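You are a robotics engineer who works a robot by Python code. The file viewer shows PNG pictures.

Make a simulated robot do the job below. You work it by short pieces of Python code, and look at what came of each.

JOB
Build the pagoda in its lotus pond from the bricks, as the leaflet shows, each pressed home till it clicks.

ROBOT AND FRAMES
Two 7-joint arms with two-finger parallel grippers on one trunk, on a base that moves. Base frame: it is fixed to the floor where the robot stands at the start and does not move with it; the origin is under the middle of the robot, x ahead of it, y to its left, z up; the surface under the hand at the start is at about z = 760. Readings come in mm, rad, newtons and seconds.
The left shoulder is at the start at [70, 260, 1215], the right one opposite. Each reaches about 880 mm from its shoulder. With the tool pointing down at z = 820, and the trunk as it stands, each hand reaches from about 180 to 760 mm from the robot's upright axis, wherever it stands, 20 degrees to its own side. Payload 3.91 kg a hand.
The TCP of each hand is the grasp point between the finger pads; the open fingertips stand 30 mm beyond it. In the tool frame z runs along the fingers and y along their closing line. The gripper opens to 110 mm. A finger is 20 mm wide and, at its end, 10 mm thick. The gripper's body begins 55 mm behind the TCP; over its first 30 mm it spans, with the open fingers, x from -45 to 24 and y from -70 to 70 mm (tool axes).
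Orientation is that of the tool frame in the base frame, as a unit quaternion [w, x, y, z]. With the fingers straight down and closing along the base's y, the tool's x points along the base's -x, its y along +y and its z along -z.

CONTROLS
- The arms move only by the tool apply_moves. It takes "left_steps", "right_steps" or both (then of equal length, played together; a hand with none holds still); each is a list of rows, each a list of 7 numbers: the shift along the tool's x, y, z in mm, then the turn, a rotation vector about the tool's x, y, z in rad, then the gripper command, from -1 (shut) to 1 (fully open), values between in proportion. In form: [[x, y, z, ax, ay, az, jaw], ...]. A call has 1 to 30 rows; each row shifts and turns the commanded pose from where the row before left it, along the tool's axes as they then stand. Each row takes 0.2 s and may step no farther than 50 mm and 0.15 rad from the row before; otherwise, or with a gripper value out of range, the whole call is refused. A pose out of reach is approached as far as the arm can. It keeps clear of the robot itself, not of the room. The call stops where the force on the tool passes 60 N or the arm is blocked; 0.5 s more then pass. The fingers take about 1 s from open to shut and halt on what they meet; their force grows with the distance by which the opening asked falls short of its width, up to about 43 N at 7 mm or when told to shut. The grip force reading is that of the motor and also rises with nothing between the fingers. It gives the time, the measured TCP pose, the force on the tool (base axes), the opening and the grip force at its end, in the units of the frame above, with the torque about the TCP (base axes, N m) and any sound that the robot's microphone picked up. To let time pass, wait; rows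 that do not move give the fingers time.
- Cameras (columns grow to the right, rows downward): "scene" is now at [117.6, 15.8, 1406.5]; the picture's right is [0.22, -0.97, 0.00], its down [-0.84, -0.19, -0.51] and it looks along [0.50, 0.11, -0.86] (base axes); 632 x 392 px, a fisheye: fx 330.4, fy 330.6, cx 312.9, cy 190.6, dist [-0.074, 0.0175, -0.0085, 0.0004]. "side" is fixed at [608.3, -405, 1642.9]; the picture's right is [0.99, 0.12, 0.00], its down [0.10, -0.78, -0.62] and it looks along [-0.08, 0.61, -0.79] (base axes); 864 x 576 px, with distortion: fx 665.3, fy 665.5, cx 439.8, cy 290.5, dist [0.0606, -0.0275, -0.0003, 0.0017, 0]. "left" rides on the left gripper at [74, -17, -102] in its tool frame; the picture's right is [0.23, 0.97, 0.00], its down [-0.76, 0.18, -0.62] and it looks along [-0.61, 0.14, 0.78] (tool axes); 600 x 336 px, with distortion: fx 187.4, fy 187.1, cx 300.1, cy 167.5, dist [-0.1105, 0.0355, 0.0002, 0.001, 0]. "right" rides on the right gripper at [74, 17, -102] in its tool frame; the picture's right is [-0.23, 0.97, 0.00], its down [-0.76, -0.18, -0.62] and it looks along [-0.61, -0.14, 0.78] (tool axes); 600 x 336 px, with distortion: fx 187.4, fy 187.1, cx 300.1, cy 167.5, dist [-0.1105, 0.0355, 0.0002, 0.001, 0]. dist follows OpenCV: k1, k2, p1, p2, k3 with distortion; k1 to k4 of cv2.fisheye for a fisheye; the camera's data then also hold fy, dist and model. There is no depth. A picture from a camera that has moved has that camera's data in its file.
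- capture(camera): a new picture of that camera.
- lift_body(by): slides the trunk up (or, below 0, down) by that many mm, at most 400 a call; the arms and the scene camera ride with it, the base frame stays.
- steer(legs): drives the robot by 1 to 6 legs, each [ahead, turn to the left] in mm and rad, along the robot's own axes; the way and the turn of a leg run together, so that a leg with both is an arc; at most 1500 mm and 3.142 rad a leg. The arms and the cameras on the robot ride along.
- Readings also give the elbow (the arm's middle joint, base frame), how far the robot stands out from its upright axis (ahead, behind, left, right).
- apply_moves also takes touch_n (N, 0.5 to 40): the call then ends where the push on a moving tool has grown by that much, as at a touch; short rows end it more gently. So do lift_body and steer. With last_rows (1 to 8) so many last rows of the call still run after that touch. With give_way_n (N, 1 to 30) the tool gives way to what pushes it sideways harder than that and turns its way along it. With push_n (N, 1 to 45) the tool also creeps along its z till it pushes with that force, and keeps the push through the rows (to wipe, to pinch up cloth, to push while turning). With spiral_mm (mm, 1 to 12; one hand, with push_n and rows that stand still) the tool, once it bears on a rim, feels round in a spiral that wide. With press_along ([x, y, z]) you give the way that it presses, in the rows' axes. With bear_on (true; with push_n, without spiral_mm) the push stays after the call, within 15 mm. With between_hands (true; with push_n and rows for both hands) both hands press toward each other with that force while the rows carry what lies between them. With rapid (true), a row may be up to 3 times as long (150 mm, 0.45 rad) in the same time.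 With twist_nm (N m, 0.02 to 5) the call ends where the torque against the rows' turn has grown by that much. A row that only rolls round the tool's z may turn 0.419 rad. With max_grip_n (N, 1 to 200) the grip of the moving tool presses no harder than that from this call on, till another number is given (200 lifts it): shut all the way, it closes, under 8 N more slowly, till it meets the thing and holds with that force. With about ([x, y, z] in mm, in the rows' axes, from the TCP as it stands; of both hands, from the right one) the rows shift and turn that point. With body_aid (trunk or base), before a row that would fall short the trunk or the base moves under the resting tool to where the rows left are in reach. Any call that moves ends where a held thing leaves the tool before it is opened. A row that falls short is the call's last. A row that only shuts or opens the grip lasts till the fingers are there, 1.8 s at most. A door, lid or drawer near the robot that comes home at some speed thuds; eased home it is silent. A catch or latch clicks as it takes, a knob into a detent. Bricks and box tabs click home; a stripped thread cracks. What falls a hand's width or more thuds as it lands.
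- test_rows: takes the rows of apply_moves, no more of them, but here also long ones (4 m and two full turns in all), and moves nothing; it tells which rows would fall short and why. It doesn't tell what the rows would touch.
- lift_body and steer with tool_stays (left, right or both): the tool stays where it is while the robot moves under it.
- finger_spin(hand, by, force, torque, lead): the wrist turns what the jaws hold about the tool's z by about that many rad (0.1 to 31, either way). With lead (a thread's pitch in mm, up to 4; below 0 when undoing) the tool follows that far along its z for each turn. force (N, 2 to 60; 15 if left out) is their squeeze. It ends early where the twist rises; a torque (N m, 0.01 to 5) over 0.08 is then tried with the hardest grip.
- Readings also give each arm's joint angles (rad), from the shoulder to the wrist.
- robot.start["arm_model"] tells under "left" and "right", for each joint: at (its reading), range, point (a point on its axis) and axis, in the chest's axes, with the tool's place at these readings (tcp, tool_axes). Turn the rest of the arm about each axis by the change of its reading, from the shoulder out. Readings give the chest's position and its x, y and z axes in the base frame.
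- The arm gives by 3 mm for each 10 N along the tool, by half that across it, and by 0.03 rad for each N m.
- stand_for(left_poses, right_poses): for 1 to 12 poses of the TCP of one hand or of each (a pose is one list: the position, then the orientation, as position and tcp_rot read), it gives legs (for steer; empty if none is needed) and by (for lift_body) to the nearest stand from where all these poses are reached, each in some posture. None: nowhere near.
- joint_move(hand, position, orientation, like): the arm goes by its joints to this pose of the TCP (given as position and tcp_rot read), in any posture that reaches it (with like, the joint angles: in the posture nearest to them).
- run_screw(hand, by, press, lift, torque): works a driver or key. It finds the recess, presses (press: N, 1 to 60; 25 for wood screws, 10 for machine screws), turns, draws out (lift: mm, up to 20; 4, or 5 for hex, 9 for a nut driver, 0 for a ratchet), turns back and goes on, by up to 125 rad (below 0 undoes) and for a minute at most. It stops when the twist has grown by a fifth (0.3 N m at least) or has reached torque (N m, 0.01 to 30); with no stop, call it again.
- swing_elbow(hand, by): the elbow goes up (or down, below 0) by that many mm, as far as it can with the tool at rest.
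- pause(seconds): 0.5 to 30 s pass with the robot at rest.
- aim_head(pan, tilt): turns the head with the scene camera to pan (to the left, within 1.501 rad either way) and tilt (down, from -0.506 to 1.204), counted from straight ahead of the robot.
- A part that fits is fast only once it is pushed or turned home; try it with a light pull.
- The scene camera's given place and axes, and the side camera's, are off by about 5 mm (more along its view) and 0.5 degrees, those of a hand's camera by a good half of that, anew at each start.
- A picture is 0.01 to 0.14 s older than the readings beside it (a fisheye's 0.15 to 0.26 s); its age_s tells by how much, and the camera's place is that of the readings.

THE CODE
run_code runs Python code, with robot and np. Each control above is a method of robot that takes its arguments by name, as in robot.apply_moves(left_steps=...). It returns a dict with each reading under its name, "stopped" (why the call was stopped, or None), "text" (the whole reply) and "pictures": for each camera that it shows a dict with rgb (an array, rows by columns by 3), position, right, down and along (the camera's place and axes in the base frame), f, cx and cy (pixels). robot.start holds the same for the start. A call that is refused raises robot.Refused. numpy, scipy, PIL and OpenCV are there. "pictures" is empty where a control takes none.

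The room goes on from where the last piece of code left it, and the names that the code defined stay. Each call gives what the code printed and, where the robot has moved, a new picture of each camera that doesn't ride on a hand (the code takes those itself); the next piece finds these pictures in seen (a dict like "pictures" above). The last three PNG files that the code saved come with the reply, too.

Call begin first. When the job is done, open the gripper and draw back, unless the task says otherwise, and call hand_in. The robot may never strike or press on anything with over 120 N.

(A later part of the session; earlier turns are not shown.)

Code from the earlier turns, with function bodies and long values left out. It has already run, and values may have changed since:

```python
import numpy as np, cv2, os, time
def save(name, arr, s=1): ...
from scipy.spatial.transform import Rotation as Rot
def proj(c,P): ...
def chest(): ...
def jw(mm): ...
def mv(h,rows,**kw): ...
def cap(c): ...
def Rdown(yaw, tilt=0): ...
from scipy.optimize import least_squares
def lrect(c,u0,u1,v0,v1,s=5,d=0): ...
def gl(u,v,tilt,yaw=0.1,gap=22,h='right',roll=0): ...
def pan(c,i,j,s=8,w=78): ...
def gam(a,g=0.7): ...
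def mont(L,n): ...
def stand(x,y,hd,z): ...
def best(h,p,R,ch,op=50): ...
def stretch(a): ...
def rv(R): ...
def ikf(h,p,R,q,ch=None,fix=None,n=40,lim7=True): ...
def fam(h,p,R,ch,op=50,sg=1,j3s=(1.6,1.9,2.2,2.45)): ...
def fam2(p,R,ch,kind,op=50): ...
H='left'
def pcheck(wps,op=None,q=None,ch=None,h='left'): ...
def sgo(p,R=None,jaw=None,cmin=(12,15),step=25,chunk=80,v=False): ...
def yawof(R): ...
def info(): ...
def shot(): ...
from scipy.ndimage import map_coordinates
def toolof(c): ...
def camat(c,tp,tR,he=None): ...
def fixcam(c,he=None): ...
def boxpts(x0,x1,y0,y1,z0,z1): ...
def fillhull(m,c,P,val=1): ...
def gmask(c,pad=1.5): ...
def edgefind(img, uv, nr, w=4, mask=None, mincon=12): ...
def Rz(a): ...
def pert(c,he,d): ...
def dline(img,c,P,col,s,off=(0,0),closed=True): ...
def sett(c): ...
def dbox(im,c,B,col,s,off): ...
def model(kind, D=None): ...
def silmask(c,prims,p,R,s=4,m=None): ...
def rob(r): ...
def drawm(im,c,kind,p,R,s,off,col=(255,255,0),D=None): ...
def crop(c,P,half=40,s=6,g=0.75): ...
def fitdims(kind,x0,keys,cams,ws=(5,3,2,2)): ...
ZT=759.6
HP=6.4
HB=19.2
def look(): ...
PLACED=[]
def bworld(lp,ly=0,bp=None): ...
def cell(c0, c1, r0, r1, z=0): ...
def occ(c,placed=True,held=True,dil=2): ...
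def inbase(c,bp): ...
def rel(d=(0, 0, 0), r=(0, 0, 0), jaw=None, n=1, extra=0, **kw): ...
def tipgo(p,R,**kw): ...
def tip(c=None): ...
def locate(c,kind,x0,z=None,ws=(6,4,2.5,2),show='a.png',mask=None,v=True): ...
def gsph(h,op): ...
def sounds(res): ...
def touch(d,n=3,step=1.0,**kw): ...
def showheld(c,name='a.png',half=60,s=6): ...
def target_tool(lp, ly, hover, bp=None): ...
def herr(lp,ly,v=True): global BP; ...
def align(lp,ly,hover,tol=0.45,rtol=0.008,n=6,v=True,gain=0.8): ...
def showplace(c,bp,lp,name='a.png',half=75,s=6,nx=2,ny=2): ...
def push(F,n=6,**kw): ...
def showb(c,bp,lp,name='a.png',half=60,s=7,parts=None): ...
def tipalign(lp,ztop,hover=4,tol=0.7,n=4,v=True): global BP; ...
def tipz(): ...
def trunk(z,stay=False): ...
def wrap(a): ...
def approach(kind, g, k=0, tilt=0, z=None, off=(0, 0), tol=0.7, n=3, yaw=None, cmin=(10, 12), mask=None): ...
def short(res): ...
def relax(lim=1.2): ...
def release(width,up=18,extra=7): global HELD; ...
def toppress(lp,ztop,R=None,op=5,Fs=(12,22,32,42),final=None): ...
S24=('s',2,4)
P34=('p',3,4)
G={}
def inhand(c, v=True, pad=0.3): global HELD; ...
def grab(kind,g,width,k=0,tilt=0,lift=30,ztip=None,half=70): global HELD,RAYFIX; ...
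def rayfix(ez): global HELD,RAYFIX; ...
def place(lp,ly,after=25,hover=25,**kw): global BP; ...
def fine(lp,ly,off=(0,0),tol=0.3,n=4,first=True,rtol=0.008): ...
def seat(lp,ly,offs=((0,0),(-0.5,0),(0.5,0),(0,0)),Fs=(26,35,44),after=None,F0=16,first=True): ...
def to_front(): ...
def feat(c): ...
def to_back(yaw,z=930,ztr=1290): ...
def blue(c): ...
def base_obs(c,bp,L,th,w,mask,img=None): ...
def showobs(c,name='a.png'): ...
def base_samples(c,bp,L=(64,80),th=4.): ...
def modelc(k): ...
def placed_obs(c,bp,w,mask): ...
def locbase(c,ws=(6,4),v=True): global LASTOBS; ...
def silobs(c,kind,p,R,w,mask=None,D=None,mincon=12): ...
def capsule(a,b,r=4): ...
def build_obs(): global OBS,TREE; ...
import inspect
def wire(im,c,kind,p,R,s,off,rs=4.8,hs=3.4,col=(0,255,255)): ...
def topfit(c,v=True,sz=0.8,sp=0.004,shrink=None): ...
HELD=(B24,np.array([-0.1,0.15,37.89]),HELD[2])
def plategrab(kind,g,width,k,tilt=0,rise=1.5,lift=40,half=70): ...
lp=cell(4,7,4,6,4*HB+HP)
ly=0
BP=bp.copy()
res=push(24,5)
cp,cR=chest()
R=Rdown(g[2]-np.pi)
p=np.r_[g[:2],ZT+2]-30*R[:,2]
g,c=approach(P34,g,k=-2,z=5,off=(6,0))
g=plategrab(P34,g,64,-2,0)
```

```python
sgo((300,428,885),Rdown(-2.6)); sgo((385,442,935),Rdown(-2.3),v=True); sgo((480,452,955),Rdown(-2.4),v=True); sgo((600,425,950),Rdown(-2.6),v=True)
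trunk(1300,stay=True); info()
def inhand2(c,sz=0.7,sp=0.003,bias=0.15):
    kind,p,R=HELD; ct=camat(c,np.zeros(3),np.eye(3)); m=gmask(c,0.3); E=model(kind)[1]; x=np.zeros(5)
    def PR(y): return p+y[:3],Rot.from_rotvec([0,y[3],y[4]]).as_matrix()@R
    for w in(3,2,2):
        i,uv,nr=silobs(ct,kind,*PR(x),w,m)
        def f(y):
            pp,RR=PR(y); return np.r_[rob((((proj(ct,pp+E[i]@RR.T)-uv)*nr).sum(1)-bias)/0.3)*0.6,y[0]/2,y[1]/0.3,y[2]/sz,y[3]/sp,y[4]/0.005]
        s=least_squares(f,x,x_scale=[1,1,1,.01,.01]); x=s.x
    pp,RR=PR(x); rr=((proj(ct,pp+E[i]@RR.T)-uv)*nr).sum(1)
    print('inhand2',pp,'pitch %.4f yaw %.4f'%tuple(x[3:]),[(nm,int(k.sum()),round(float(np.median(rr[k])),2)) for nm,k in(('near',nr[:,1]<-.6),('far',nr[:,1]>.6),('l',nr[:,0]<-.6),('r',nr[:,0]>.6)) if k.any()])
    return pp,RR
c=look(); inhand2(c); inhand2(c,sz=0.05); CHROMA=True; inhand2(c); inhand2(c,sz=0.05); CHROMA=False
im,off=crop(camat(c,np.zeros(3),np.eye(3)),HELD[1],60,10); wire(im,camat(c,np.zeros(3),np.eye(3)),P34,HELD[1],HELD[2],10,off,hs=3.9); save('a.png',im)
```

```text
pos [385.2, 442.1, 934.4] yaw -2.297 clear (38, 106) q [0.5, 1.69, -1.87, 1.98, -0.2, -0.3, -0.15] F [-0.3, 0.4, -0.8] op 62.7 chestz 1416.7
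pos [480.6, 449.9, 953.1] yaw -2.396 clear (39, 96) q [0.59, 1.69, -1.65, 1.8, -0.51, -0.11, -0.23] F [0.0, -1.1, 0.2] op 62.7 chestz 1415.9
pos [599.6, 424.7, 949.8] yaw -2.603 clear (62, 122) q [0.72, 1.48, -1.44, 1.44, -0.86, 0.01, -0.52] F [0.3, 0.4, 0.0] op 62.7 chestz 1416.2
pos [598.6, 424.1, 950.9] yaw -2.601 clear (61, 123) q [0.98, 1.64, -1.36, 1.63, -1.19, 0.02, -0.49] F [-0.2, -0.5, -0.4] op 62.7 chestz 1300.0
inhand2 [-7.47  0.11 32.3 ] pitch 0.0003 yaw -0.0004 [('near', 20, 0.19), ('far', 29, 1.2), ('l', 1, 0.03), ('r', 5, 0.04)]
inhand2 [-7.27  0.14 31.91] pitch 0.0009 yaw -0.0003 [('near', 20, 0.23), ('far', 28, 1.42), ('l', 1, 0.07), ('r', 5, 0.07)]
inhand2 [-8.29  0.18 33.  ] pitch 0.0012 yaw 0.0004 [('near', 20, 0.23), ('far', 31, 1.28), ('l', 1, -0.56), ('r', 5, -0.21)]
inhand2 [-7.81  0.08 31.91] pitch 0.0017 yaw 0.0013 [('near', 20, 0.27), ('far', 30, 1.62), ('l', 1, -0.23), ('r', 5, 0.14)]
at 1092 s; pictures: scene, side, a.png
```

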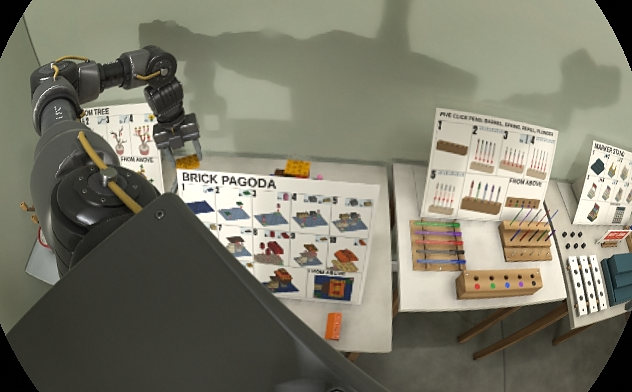

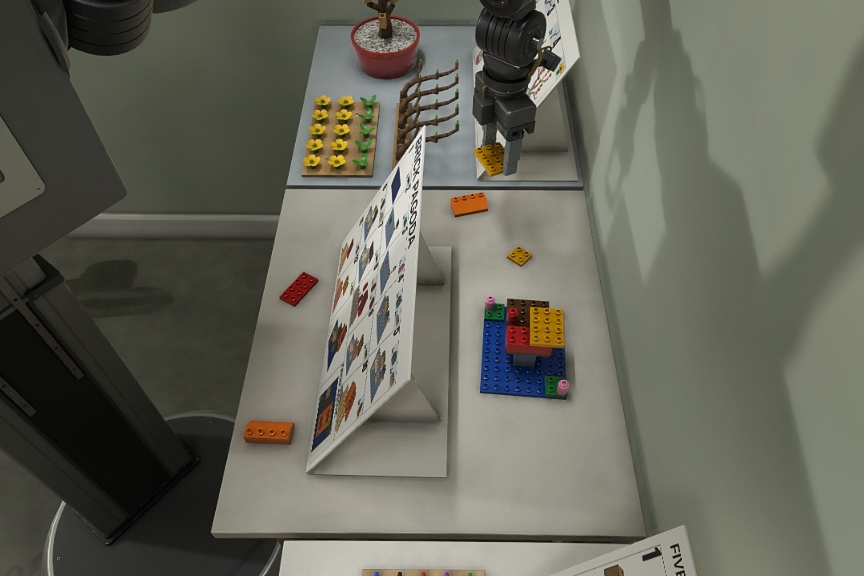

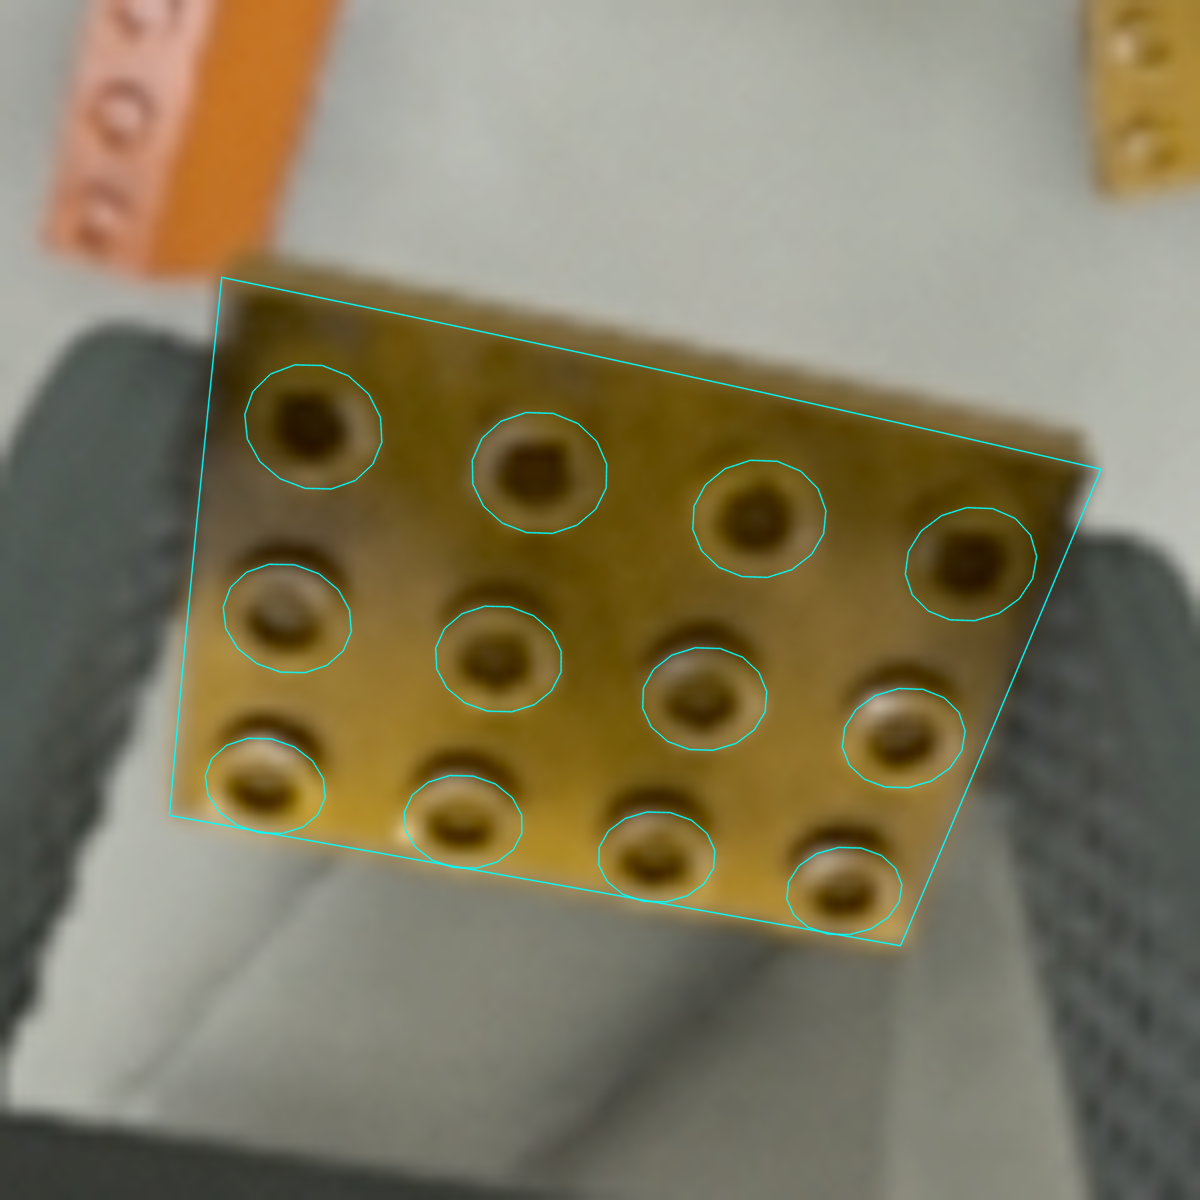

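```python
HELD=(P34,np.array([-7.05,0.05,31.9]),HELD[2])
lp=cell(4,7,1,3,4*HB+HP); ly=0; print(lp)
sgo((645,260,955),Rdown(-3.0),v=True); p,R=target_tool(lp,ly,50); sgo(p,R,v=True)
c,bp=locbase(look(),ws=(7,5,3,2)); print(bp-BP); BP=bp.copy()
p,R=target_tool(lp,ly,20); sgo(p,R,v=True)
e,er,c,bp=herr(lp,ly); showobs(c,'a.png')
```

```text
[-24.  -16.   83.2]
pos [643.5, 260.5, 955.8] yaw -3.002 clear (57, 96) q [1.27, 1.31, -1.45, 1.68, -1.41, -0.09, -0.52] F [0.1, -0.5, -0.5] op 62.7 chestz 1295.2
pos [651.9, 148.4, 932.5] yaw -3.100 clear (58, 98) q [1.43, 1.04, -1.75, 1.63, -1.27, -0.09, -0.41] F [0.3, -0.4, 0.8] op 62.7 chestz 1304.1
base [668.97 166.77] yaw 0.0421 dz -0.62 n [15, 0, 7, 16] 170 res 0.26 0.26 sd [0.15 0.13]
[ 0.57  0.07  0.   -0.  ]
pos [653.3, 152.7, 899.4] yaw -3.102 clear (56, 96) q [1.37, 1.03, -1.76, 1.57, -1.2, -0.11, -0.45] F [0.5, -1.2, -0.5] op 62.7 chestz 1303.7
base [668.08 166.96] yaw 0.0419 dz -0.42 n [15, 0, 6, 0] 128 res 0.25 0.33 sd [0.15 0.11]
   err [ 1.46  1.87 18.43] rot mrad [ 0.1 -1.3 -1.2]
at 1098 s; pictures: scene, side, a.png
```

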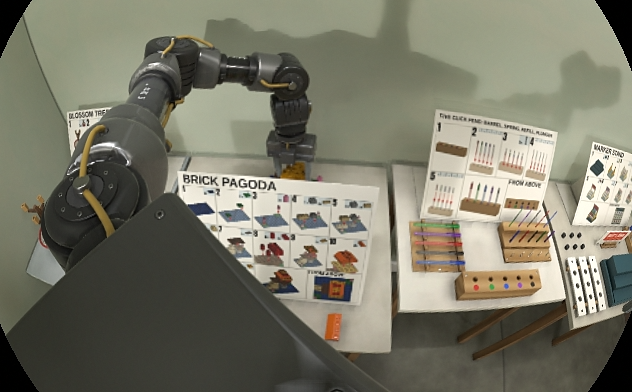

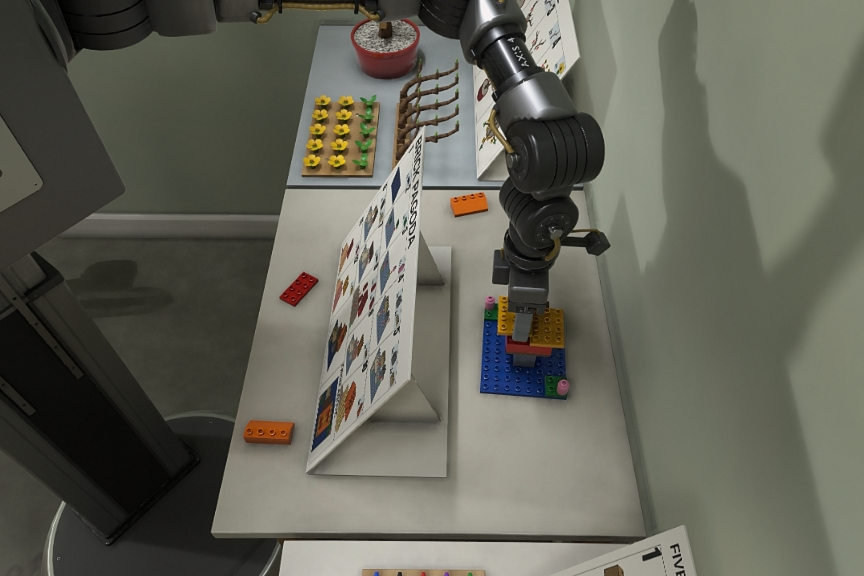

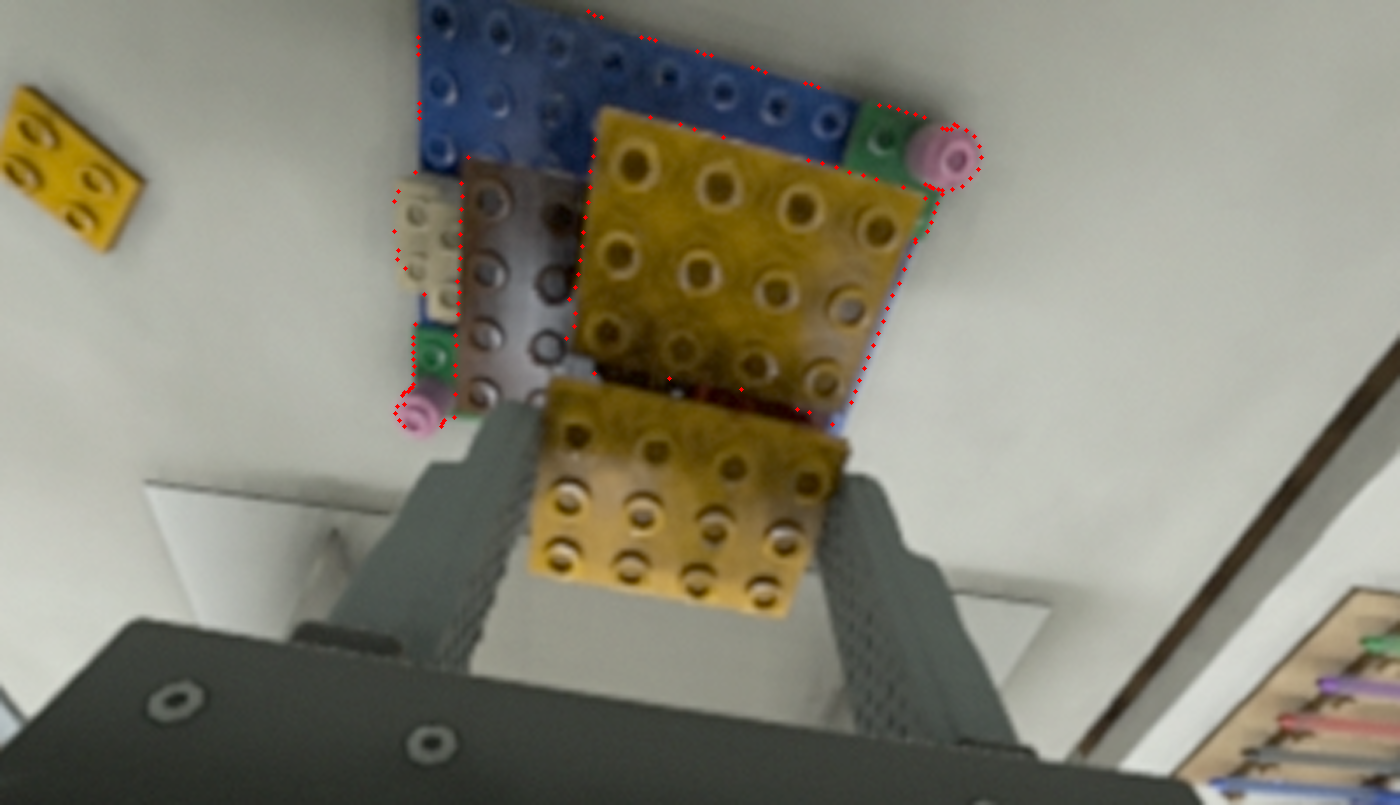

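```python
src=inspect.getsource(locbase).replace('rs>0.36','rs>0.45').replace('rs>0.25','rs>0.33'); exec(src)
from scipy.signal import fftconvolve
_gx=np.arange(-7.5,7.51,0.25); _GX,_GY=np.meshgrid(_gx,_gx,indexing='ij')
_k=np.arange(-4.5,4.51,0.25); _rr=np.hypot(*np.meshgrid(_k,_k)); _in=np.clip(2.4-_rr,0,.5); _ri=np.clip(_rr-2.7,0,.5)*np.clip(4.4-_rr,0,.5)
_K=_ri/_ri.sum()-_in/_in.sum()
def studoffs(c,kind,p,R,mask=None):
    t,nx,ny=kind; Hh=(HP if t=='p' else HB)+3.8; gray=c['rgb'].astype(float).mean(2); out=[]
    for i in range(1 if t=='s' else nx):
        for j in range(ny):
            s=np.array([16*i-8*(nx-1),16*j-8*(ny-1),Hh])
            uv=proj(c,p+(s+np.c_[_GX.ravel(),_GY.ravel(),0*_GX.ravel()])@R.T)
            if uv.min()<1 or uv[:,0].max()>598 or uv[:,1].max()>334: continue
            if mask is not None and map_coordinates(mask,[uv[:,1],uv[:,0]],order=0).reshape(_GX.shape)[12:-12,12:-12].any(): continue
            P=map_coordinates(gray,[uv[:,1],uv[:,0]],order=3).reshape(_GX.shape); r=fftconvolve(P,_K,'valid')/P.mean()
            a,b=np.unravel_index(r.argmax(),r.shape)
            if not(0<a<r.shape[0]-1 and 0<b<r.shape[1]-1) or r.max()<0.1: continue
            da=0.5*(r[a-1,b]-r[a+1,b])/(r[a-1,b]-2*r[a,b]+r[a+1,b]); db=0.5*(r[a,b-1]-r[a,b+1])/(r[a,b-1]-2*r[a,b]+r[a,b+1])
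            d=R@np.array([(a+da-12)*.25,(b+db-12)*.25,0]); out.append(np.r_[(p+R@s)[:2],d[:2],r.max()])
    return np.array(out).reshape(-1,5)
def studcheck(c,bp,names,v=True):
    o=studoffs(c,HELD[0],c['tp']+c['tR']@HELD[1],c['tR']@HELD[2]); m=occ(c,placed=False,dil=0)
    q=np.vstack([studoffs(c,k,*bworld(lp_,ly_,bp),m) for n,k,lp_,ly_ in PLACED if n in names])
    if v: print('held',o.round(2).tolist()); print('placed',q.round(2).tolist())
    return np.median(o[:,2:4],0) if len(o) else None,np.median(q[:,2:4],0) if len(q) else None
print(studcheck(c,bp,['yelA']))
```

```text
held [[631.21, 127.21, -1.12, -0.59, 0.59], [630.56, 143.2, -1.39, -0.3, 0.59], [629.91, 159.18, -1.16, -0.06, 0.56], [629.26, 175.17, -1.02, 0.02, 0.68], [647.2, 127.86, -0.74, -0.36, 0.71], [646.55, 143.85, -0.79, -0.3, 0.59], [645.9, 159.83, -0.72, 0.07, 0.65], [645.24, 175.82, -0.85, 0.07, 0.59], [663.19, 128.51, -0.13, -0.08, 0.58], [662.53, 144.5, -0.32, 0.05, 0.61], [661.88, 160.49, -0.44, 0.22, 0.59], [661.23, 176.47, -0.35, 0.05, 0.7]]
placed [[677.75, 127.33, 0.31, 0.06, 0.44], [677.08, 143.32, 0.93, 0.33, 0.89], [676.41, 159.3, 0.87, 0.44, 0.61], [675.74, 175.29, 0.94, 0.44, 0.81], [693.73, 128.0, 0.46, -0.14, 0.34], [693.06, 143.99, 0.79, 0.34, 0.73], [692.39, 159.97, 0.8, 0.4, 0.91], [691.72, 175.96, 0.68, 0.48, 0.94], [709.72, 128.67, 0.78, 0.35, 0.67], [709.05, 144.66, 0.72, 0.45, 0.9], [708.38, 160.64, 0.66, 0.34, 0.83], [707.71, 176.63, 0.71, 0.25, 0.89]]
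(array([-0.76, -0.02]), array([0.75, 0.34]))
at 1098 s; pictures: none, as the robot has not moved
```

```python
e,er,c,bp=align(lp,ly,9,tol=0.7,n=4,v=True); print(studcheck(c,bp,['yelA'],False))
ck=seat(lp,ly,offs=((0.5,-0.25),(0.9,-0.25),(0,-0.25),(1.3,-0.25)),F0=12,Fs=(19,26,34),after=24); print(ck)
e,er,c,bp=herr(lp,ly); print(studcheck(c,bp,['yelA'],False))
```

```text
base [668.05 166.95] yaw 0.0421 dz -0.48 n [14, 0, 7, 0] 124 res 0.23 0.32 sd [0.16 0.11]
   err [ 1.49  1.89 18.37] rot mrad [ 0.  -1.1 -1.3]
base [669.02 167.41] yaw 0.0409 dz -0.71 n [13, 0, 7, 0] 123 res 0.27 0.32 sd [0.15 0.1 ]
   err [-0.26  0.25  9.72] rot mrad [ 0.3 -2.9  0.3]
(array([-0.74, -0.05]), array([0.42, 0.04]))
   touch err [ 0.46 -0.25  3.84] tool [0.45 0.27] [-0.1 -1.9  0.6]
   touch err [-0.25  0.27  4.52] tool [-0.24 -0.28] [ 0.9 -3.3  0.8]
   touch err [ 0.36 -0.31  3.73] tool [0.35 0.32] [ 0.6 -2.6  1.6]
   touch err [ 0.6  -0.22  3.79] tool [0.59 0.24] [ 0.5 -1.8 -1.7]
   touch err [ 0.55 -0.25  3.72] tool [0.54 0.27] [ 0.6 -2.   0.2]
try (0.5, -0.25) F [0.1, 2.3, 10.8] T [-0.03, 0.03, -0.01] []  err [ 0.24 -0.3   2.82] tool [0.23 0.31] [-0.4 -5.1  0. ]
19 F [0.2, 1.9, 19.4] T [0.15, 0.06, -0.01] ['heard: click']  err [-0.06 -0.23  0.18] tool [-0.07  0.22] [ 3.1 -5.9 -1.3]
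after F [-0.2, 2.5, 23.4] T [0.14, 0.07, 0.01] []  err [-0.01 -0.32 -0.14] tool [-0.03  0.32]
True
base [668.59 167.99] yaw 0.0406 dz -0.78 n [12, 0, 7, 0] 126 res 0.34 0.28 sd [0.11 0.09]
   err [-0.24 -0.31 -0.21] rot mrad [ 4.5 -7.4 -0.4]
(array([-0.93, -0.05]), array([-0.16, -0.31]))
at 1116 s; pictures: scene, side, a.png
```

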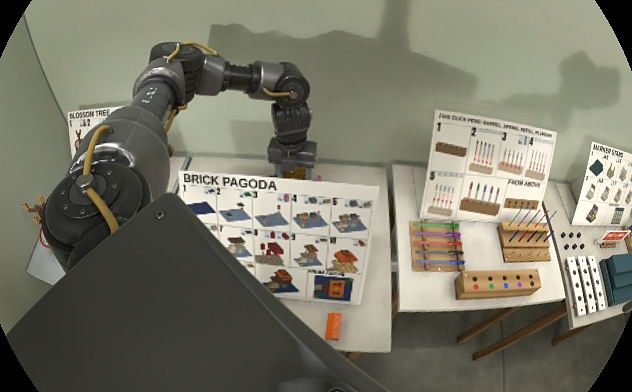

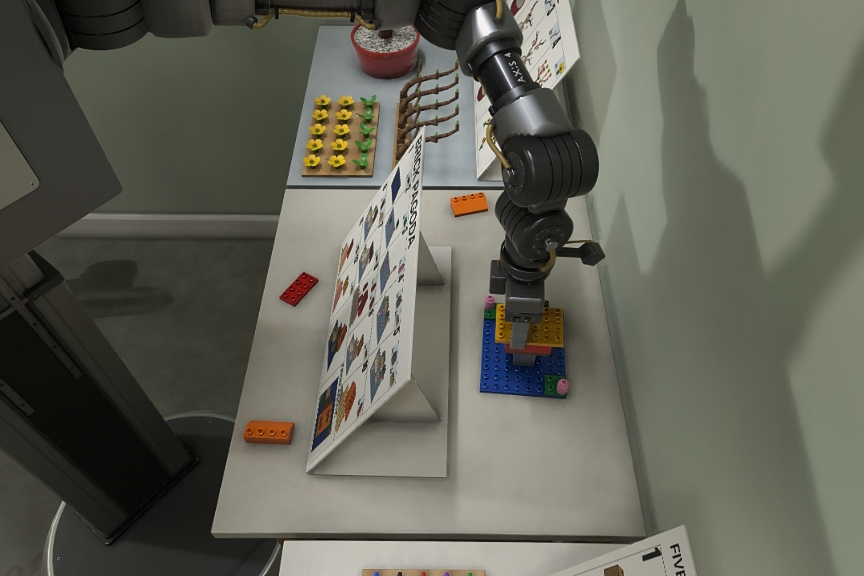

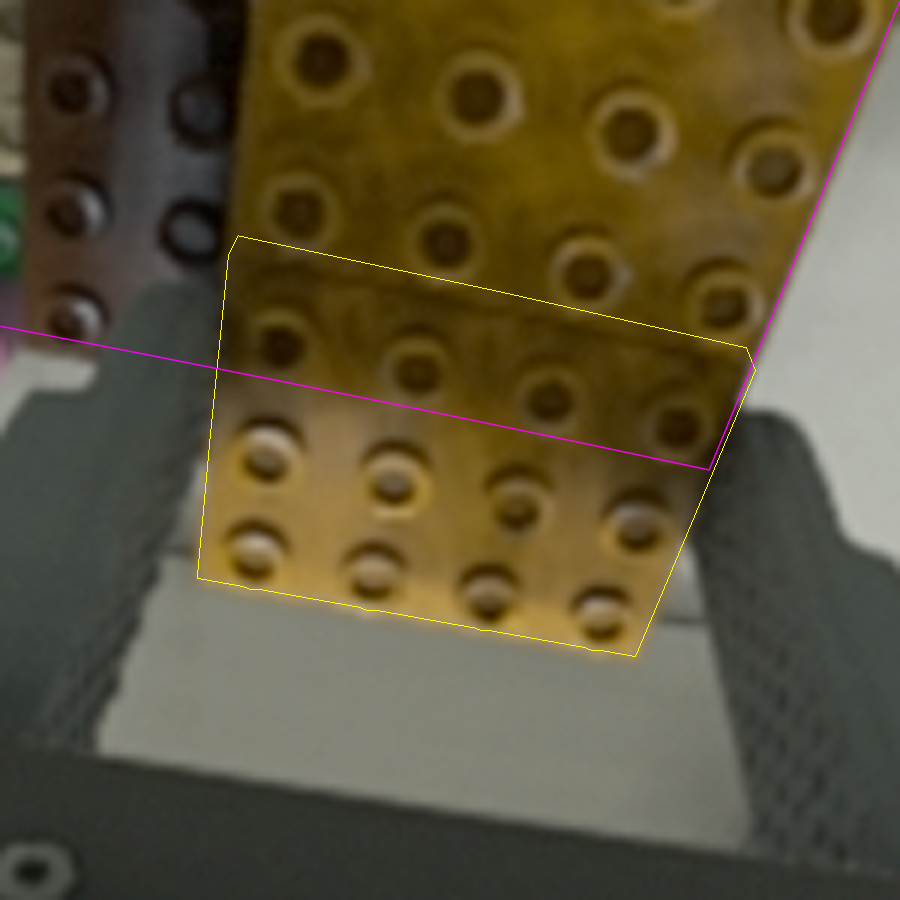

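```python
release(64,up=45); PLACED.append(('yelB',P34,lp,0))
sgo((640,260,960),Rdown(-3.4),jaw=jw(82)); sgo((600,430,920),Rdown(-3.9),v=True)
g=G['slopeB']; R=Rdown(g[2]-np.pi); p=np.r_[g[:2],ZT+7]-30*R[:,2]
for t in(0,0.1,-0.1):
    R=Rdown(g[2]-np.pi,t); p=np.r_[g[:2],ZT+7]-30*R[:,2]
    print(t,pcheck([(p+[10,-5,90],R),(p,R)],78))
c=look(); g=locate(c,S24,g,show='a.png'); save('b.png',gam(c['rgb']),2)
```

```text
release [-0.65 -0.26  0.6 ] F [0.2, -0.8, -0.7] T [0.01, -0.03, 0.01] [] 
up F [0.9, 0.1, -0.4] T [-0.01, -0.05, 0.0] [] 
pos [600.6, 430.1, 919.7] yaw 2.388 clear (65, 108) q [1.31, 1.6, -1.78, 1.57, -1.1, 0.01, -1.81] F [-0.9, 0.6, 0.2] op 81.5 chestz 1305.5
0 [([51, 84], 0.0, [1.21, 1.66, -1.89, 1.6, -0.9, 0.01, -2.28]), ([34, 63], 0.0, [1.04, 1.48, -2.08, 1.44, -0.53, 0.07, -2.2])]
0.1 [([52, 76], 0.0, [1.22, 1.61, -1.87, 1.6, -1.01, -0.07, -2.22]), ([42, 55], 0.0, [1.03, 1.45, -2.03, 1.44, -0.66, -0.01, -2.18])]
-0.1 [([50, 94], 0.0, [1.2, 1.7, -1.92, 1.58, -0.79, 0.11, -2.32]), ([26, 74], 0.0, [1.04, 1.51, -2.15, 1.42, -0.38, 0.16, -2.21])]
part [553.274, 465.704, -1.184] n 67 res 0.23
at 1129 s; pictures: scene, side, a.png, b.png
```

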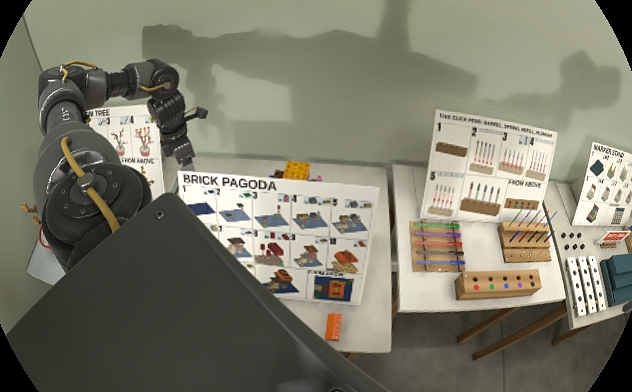

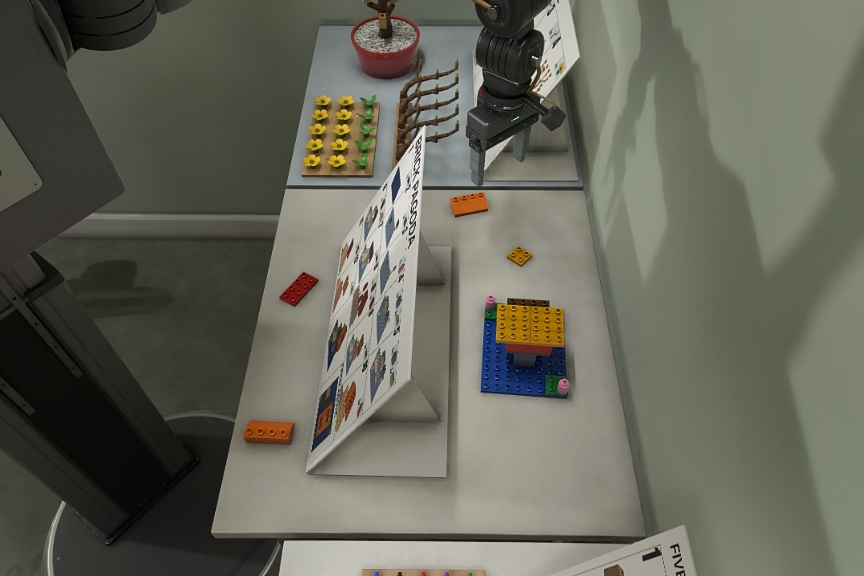

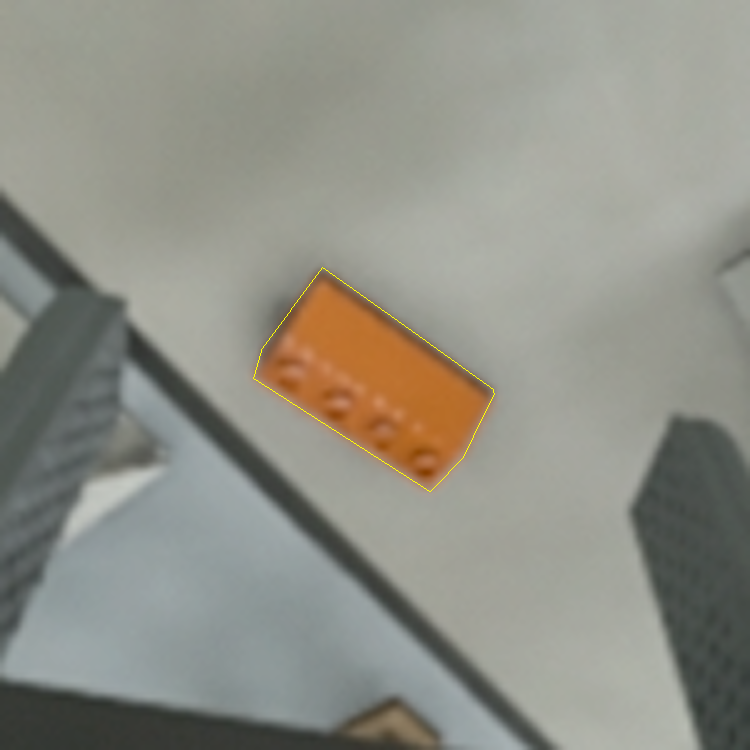

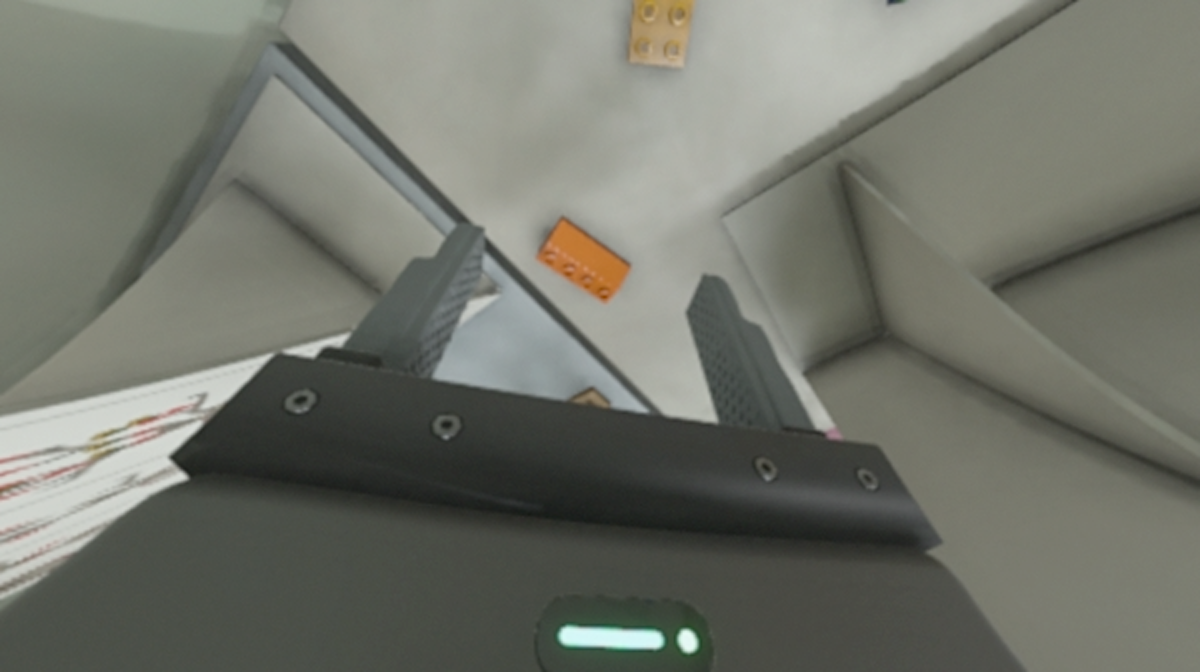

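```python
g,c=approach(S24,g,k=-2,z=70,off=(-1.5,0),n=1); info()
g,c=approach(S24,g,k=-2,z=34,off=(-1.5,0))
mv(H,[[0,0,0,0,0,0,jw(77)]]*2)
g,c=approach(S24,g,k=-2,z=7,off=(-1.5,0)); info()
g=grab(S24,g,64,k=-2,lift=45,half=70); print(HELD); info(); inhand2(look())
```

```text
approach: part [552.356, 466.106, -1.179] tip [552.3 467.3 830.3]
pos [551.9, 466.8, 860.1] yaw 1.955 clear (40, 77) q [1.13, 1.64, -1.93, 1.58, -0.76, 0.02, -2.27] F [-0.5, 0.4, -0.4] op 81.5 chestz 1305.5
approach: part [553.651, 465.676, -1.182] tip [553.6 467.4 793.9]
approach: part [553.166, 466.72, -1.178] tip [552.8 468.3 767.2]
pos [553.3, 467.9, 796.2] yaw 1.955 clear (32, 65) q [0.99, 1.49, -2.03, 1.44, -0.54, 0.06, -2.21] F [-0.9, -0.8, 0.3] op 76.6 chestz 1305.5
opening 62.2 grip 43.1 F [0.9, -0.2, 0.1]
part [553.403, 466.709, -1.18] n 48 res 0.31
in hand [ 1.86  0.3  37.51] rot dev [-2.6  3.3 -6.6]
lifted: opening 62.2 F [-0.2, -0.3, -0.4] None
in hand refit [1.77 0.01 0.  ] n 48 near 20 0.13 far 22 0.5
(('s', 2, 4), array([ 1.77,  0.15, 37.51]), array([[ 1.,  0., -0.],
       [ 0., -1.,  0.],
       [-0., -0., -1.]]))
pos [551.5, 468.6, 843.4] yaw 1.955 clear (42, 74) q [1.07, 1.6, -1.93, 1.54, -0.7, 0.03, -2.25] F [-0.2, -0.3, -0.4] op 62.2 chestz 1305.5
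inhand2 [ 1.62  0.09 38.1 ] pitch -0.0001 yaw -0.0007 [('near', 20, 0.24), ('far', 23, 0.28), ('l', 3, -0.4), ('r', 3, -0.51)]
at 1138 s; pictures: scene, side, a.png
```

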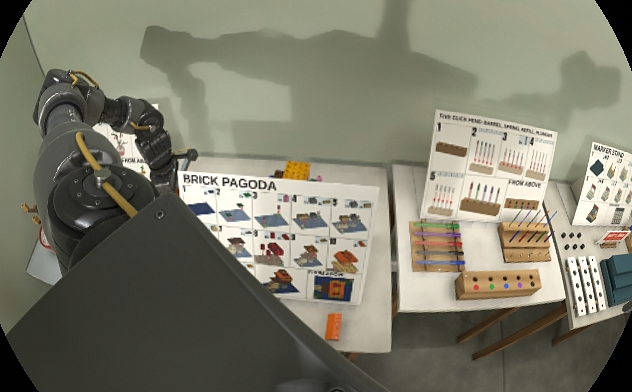

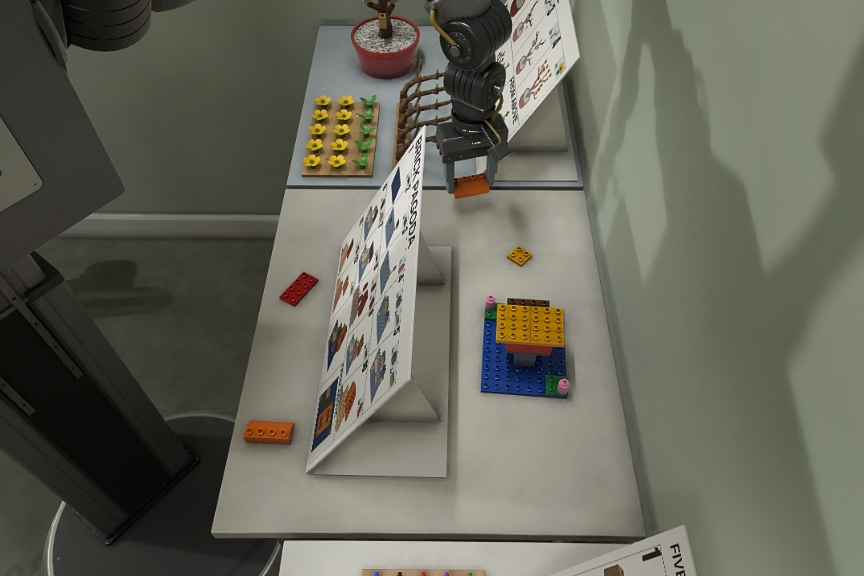

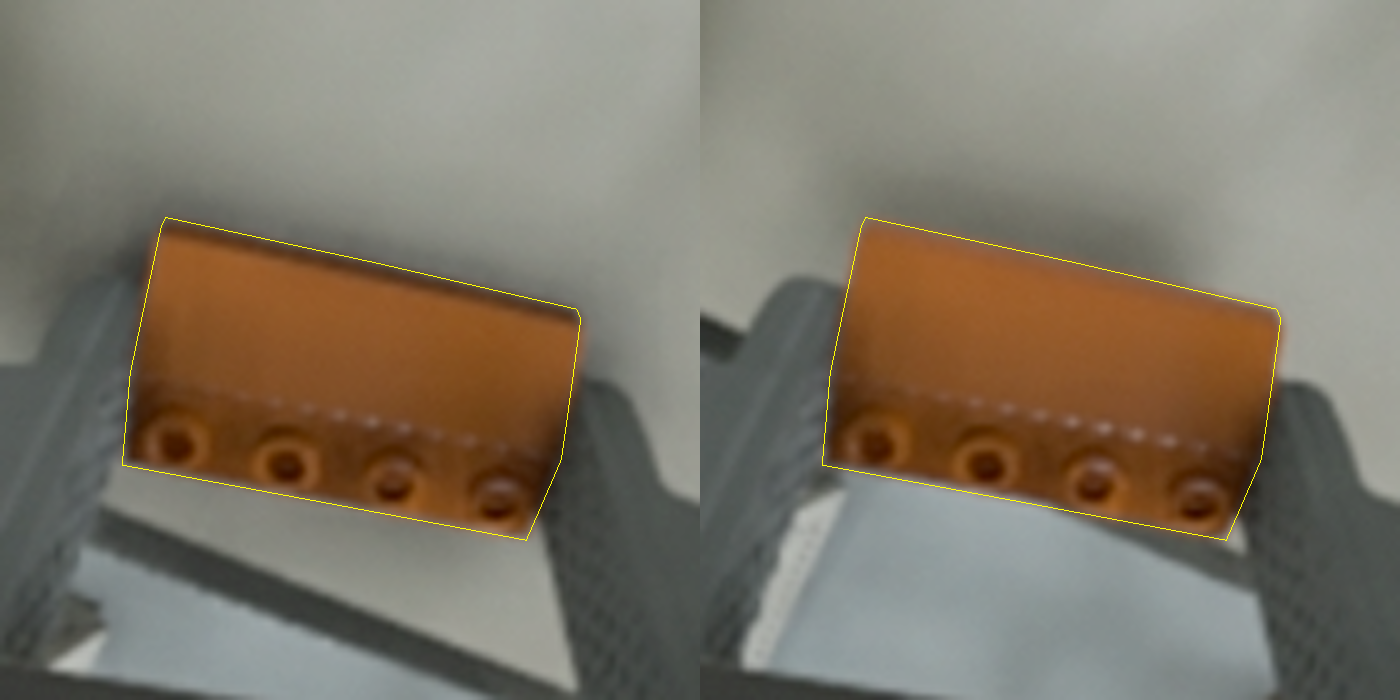

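```python
HELD=(S24,np.array([1.8,0.1,37.7]),HELD[2])
lp=cell(6,7,2,5,4*HB+2*HP); ly=-np.pi/2; print(lp)
sgo((575,445,900),Rdown(-4.2)); sgo((620,380,950),Rdown(-4.2)); sgo((660,230,955),Rdown(-4.6),v=True)
p,R=target_tool(lp,ly,50); print(yawof(R)); sgo(p,R,v=True)
c,bp=locbase(look(),ws=(7,5,3,2)); print(bp-BP); BP=bp.copy()
p,R=target_tool(lp,ly,20); sgo(p,R,v=True)
e,er,c,bp=herr(lp,ly); showobs(c,'a.png'); print(studcheck(c,bp,['yelA','yelB']))
```

```text
[  0.  -32.   89.6]
pos [659.1, 229.4, 957.4] yaw 1.681 clear (78, 83) q [1.38, 1.22, -1.6, 1.61, -1.36, -0.07, -2.1] F [-0.7, 0.1, 0.1] op 62.2 chestz 1306.3
1.6113702659001186
pos [669.9, 139.6, 941.4] yaw 1.608 clear (77, 85) q [1.48, 1.0, -1.8, 1.55, -1.28, -0.04, -2.0] F [0.2, 0.0, -0.9] op 62.2 chestz 1305.6
base [668.34 169.78] yaw 0.0387 dz -0.30 n [3, 8, 0, 45] 54 res 0.27 0.18 sd [0.19 0.2 ]
[ 0.17  1.8   0.   -0.  ]
pos [669.5, 137.3, 913.5] yaw 1.608 clear (78, 84) q [1.43, 0.98, -1.8, 1.51, -1.22, -0.06, -2.03] F [-0.3, 0.2, -0.1] op 62.2 chestz 1305.7
base [668.53 169.32] yaw 0.0424 dz -0.08 n [4, 10, 0, 45] 84 res 0.32 0.17 sd [0.15 0.17]
   err [-0.19 -0.59 20.99] rot mrad [ 0.7 -1.2 -6.3]
held [[645.4, 143.87, -1.03, 1.99, 0.45], [661.39, 144.44, -0.52, 0.74, 0.44], [677.38, 145.02, -0.31, 0.11, 0.55], [693.37, 145.6, -0.34, 0.1, 0.48]]
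placed [[710.19, 131.05, 0.24, -0.58, 0.38]]
(array([-0.43,  0.42]), array([ 0.24, -0.58]))
at 1147 s; pictures: scene, side, a.png
```

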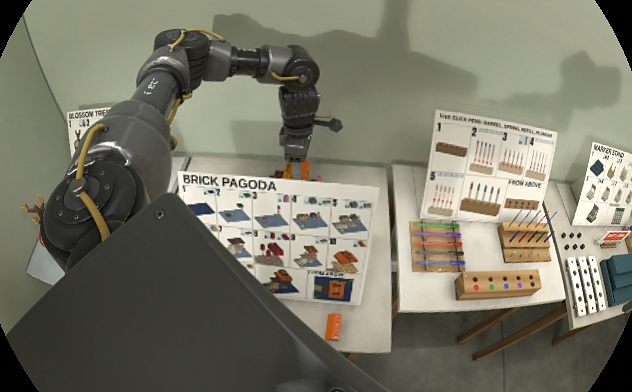

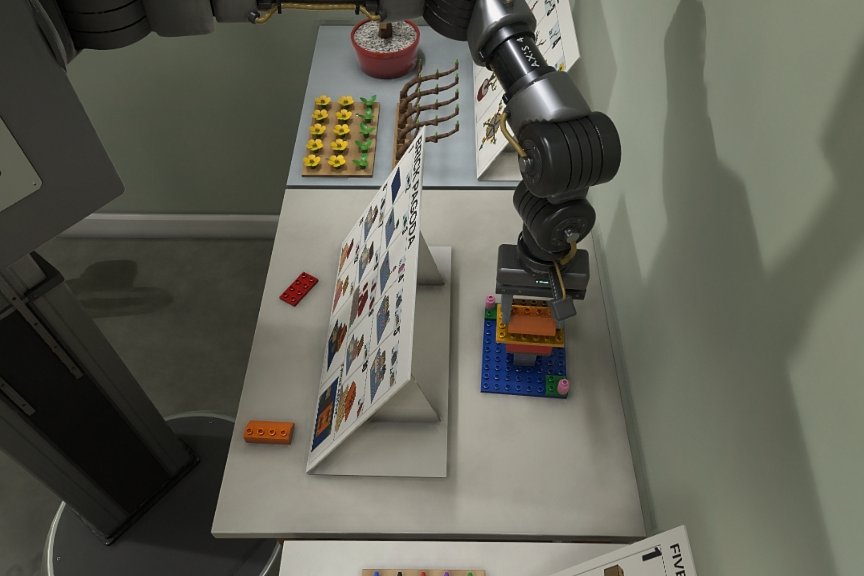

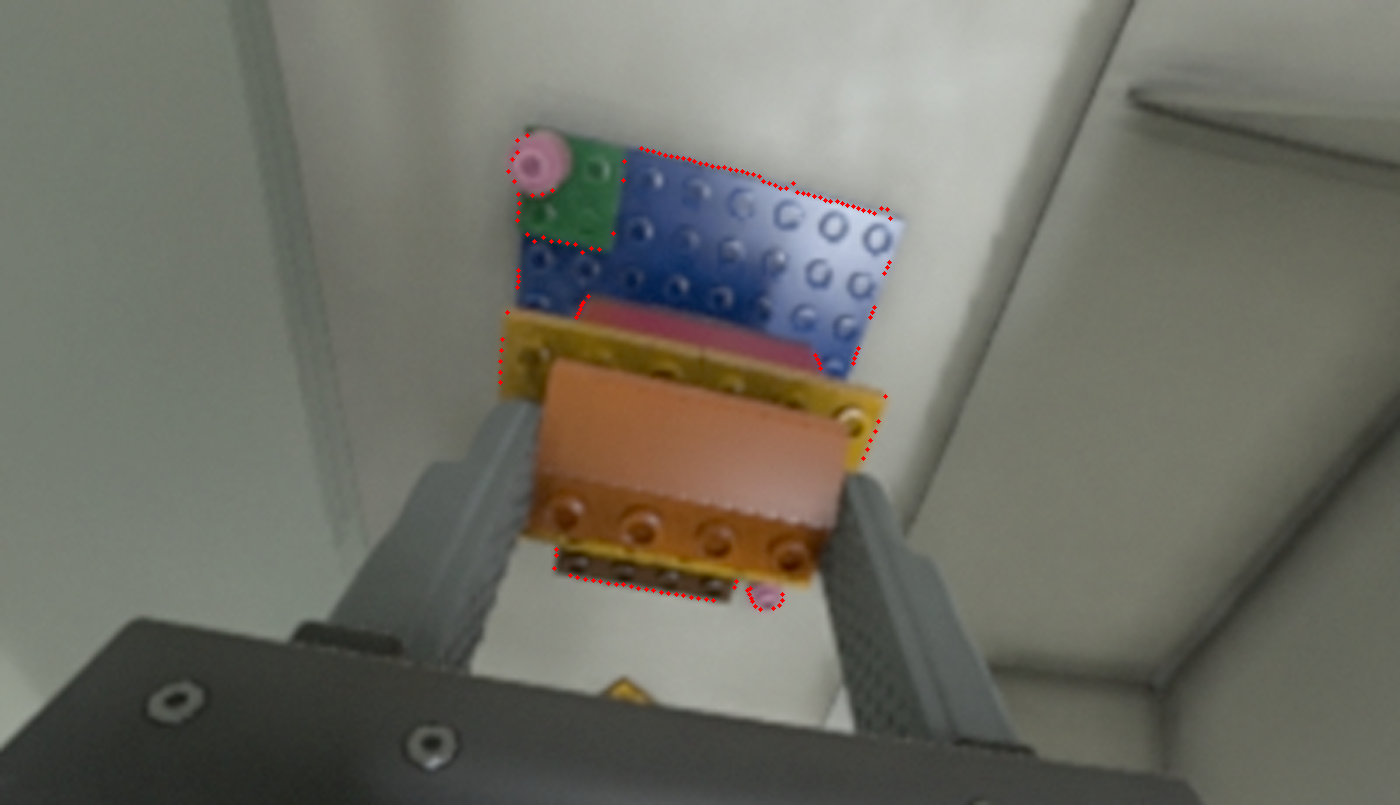

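```python
OVERH={'yelA','yelB'}
src=inspect.getsource(placed_obs).replace("kk&=(E[:,2]>0.5)&","kk&=((E[:,2]>0.5)|(n in OVERH))&"); exec(src)
e,er,c,bp=herr(lp,ly); showobs(c,'c.png')
e,er,c,bp=align(lp,ly,8,tol=0.7,n=4,v=True)
ck=seat(lp,ly,F0=16,Fs=(26,35,42),after=30); print(ck)
```

```text
base [668.5  169.45] yaw 0.0418 dz -0.02 n [4, 10, 0, 45] 116 res 0.32 0.28 sd [0.16 0.16]
   err [-0.14 -0.71 21.05] rot mrad [ 0.9 -1.2 -5.7]
base [668.52 169.41] yaw 0.0416 dz -0.01 n [4, 10, 0, 45] 116 res 0.31 0.26 sd [0.16 0.16]
   err [-0.15 -0.68 21.06] rot mrad [ 0.9 -1.2 -5.5]
base [668.65 169.37] yaw 0.0430 dz -0.74 n [4, 10, 0, 45] 134 res 0.27 0.30 sd [0.16 0.16]
   err [0.12 0.28 9.72] rot mrad [ 1.1 -0.5  3.8]
base [668.6  169.41] yaw 0.0420 dz -0.79 n [4, 10, 0, 46] 134 res 0.29 0.30 sd [0.16 0.15]
   err [0.39 0.26 9.49] rot mrad [ 0.9 -0.8  4.7]
   touch err [ 0.14 -0.67  3.93] tool [ 0.68 -0.11] [ 0.5 -0.8  4.3]
   touch err [ 0.15 -0.57  3.89] tool [ 0.57 -0.12] [-0.1 -0.6  4. ]
   touch err [-0.73 -0.12  4.57] tool [0.09 0.73] [ 0.5 -0.2 -0.2]
   touch err [ 0.06 -0.56  3.92] tool [ 0.56 -0.04] [ 0.1 -0.5  3.8]
   touch err [ 0.12 -0.6   3.89] tool [ 0.6 -0.1] [ 0.1 -0.2  3.6]
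try (0, 0) F [-1.6, 3.1, 15.1] T [0.1, -0.03, 0.0] []  err [ 0.05 -0.52  3.33] tool [ 0.52 -0.03] [ 0.3 -4.9  1.4]
   touch err [ 0.24 -0.56  3.35] tool [ 0.57 -0.22] [ 0.7 -1.7  3. ]
   touch err [ 0.24 -0.52  3.54] tool [ 0.53 -0.21] [0.5 0.3 4.1]
   touch err [ 0.25 -0.71  3.98] tool [ 0.72 -0.21] [1.4 0.4 4.3]
   touch err [ 0.16 -0.5   3.77] tool [ 0.51 -0.14] [-0.3 -0.3  4.2]
BASE MOVED [-0.23  2.68  0.   -0.  ]
   touch err [-0.54 -1.08  4.56] tool [1.05 0.59] [1.1 0.1 3.3]
try (-0.5, 0) F [1.3, 2.4, 15.2] T [0.06, -0.08, 0.0] []  err [ 0.09 -0.57  3.06] tool [ 0.57 -0.07] [ 0.8 -7.   1.7]
26 F [1.7, 3.4, 25.5] T [0.18, 0.04, -0.02] []  err [ 0.1  -0.9   0.57] tool [ 0.9  -0.06] [ 2.9 -8.7  4.4]
35 F [1.9, 4.9, 34.7] T [0.26, 0.2, -0.02] ['heard: click']  err [ 0.19 -0.92  0.15] tool [ 0.93 -0.14] [ 5.8 -2.9  5. ]
after F [2.7, 4.8, 29.2] T [0.23, 0.1, -0.03] []  err [ 0.15 -0.84  0.16] tool [ 0.85 -0.11]
True
at 1184 s; pictures: scene, side, c.png, a.png
```

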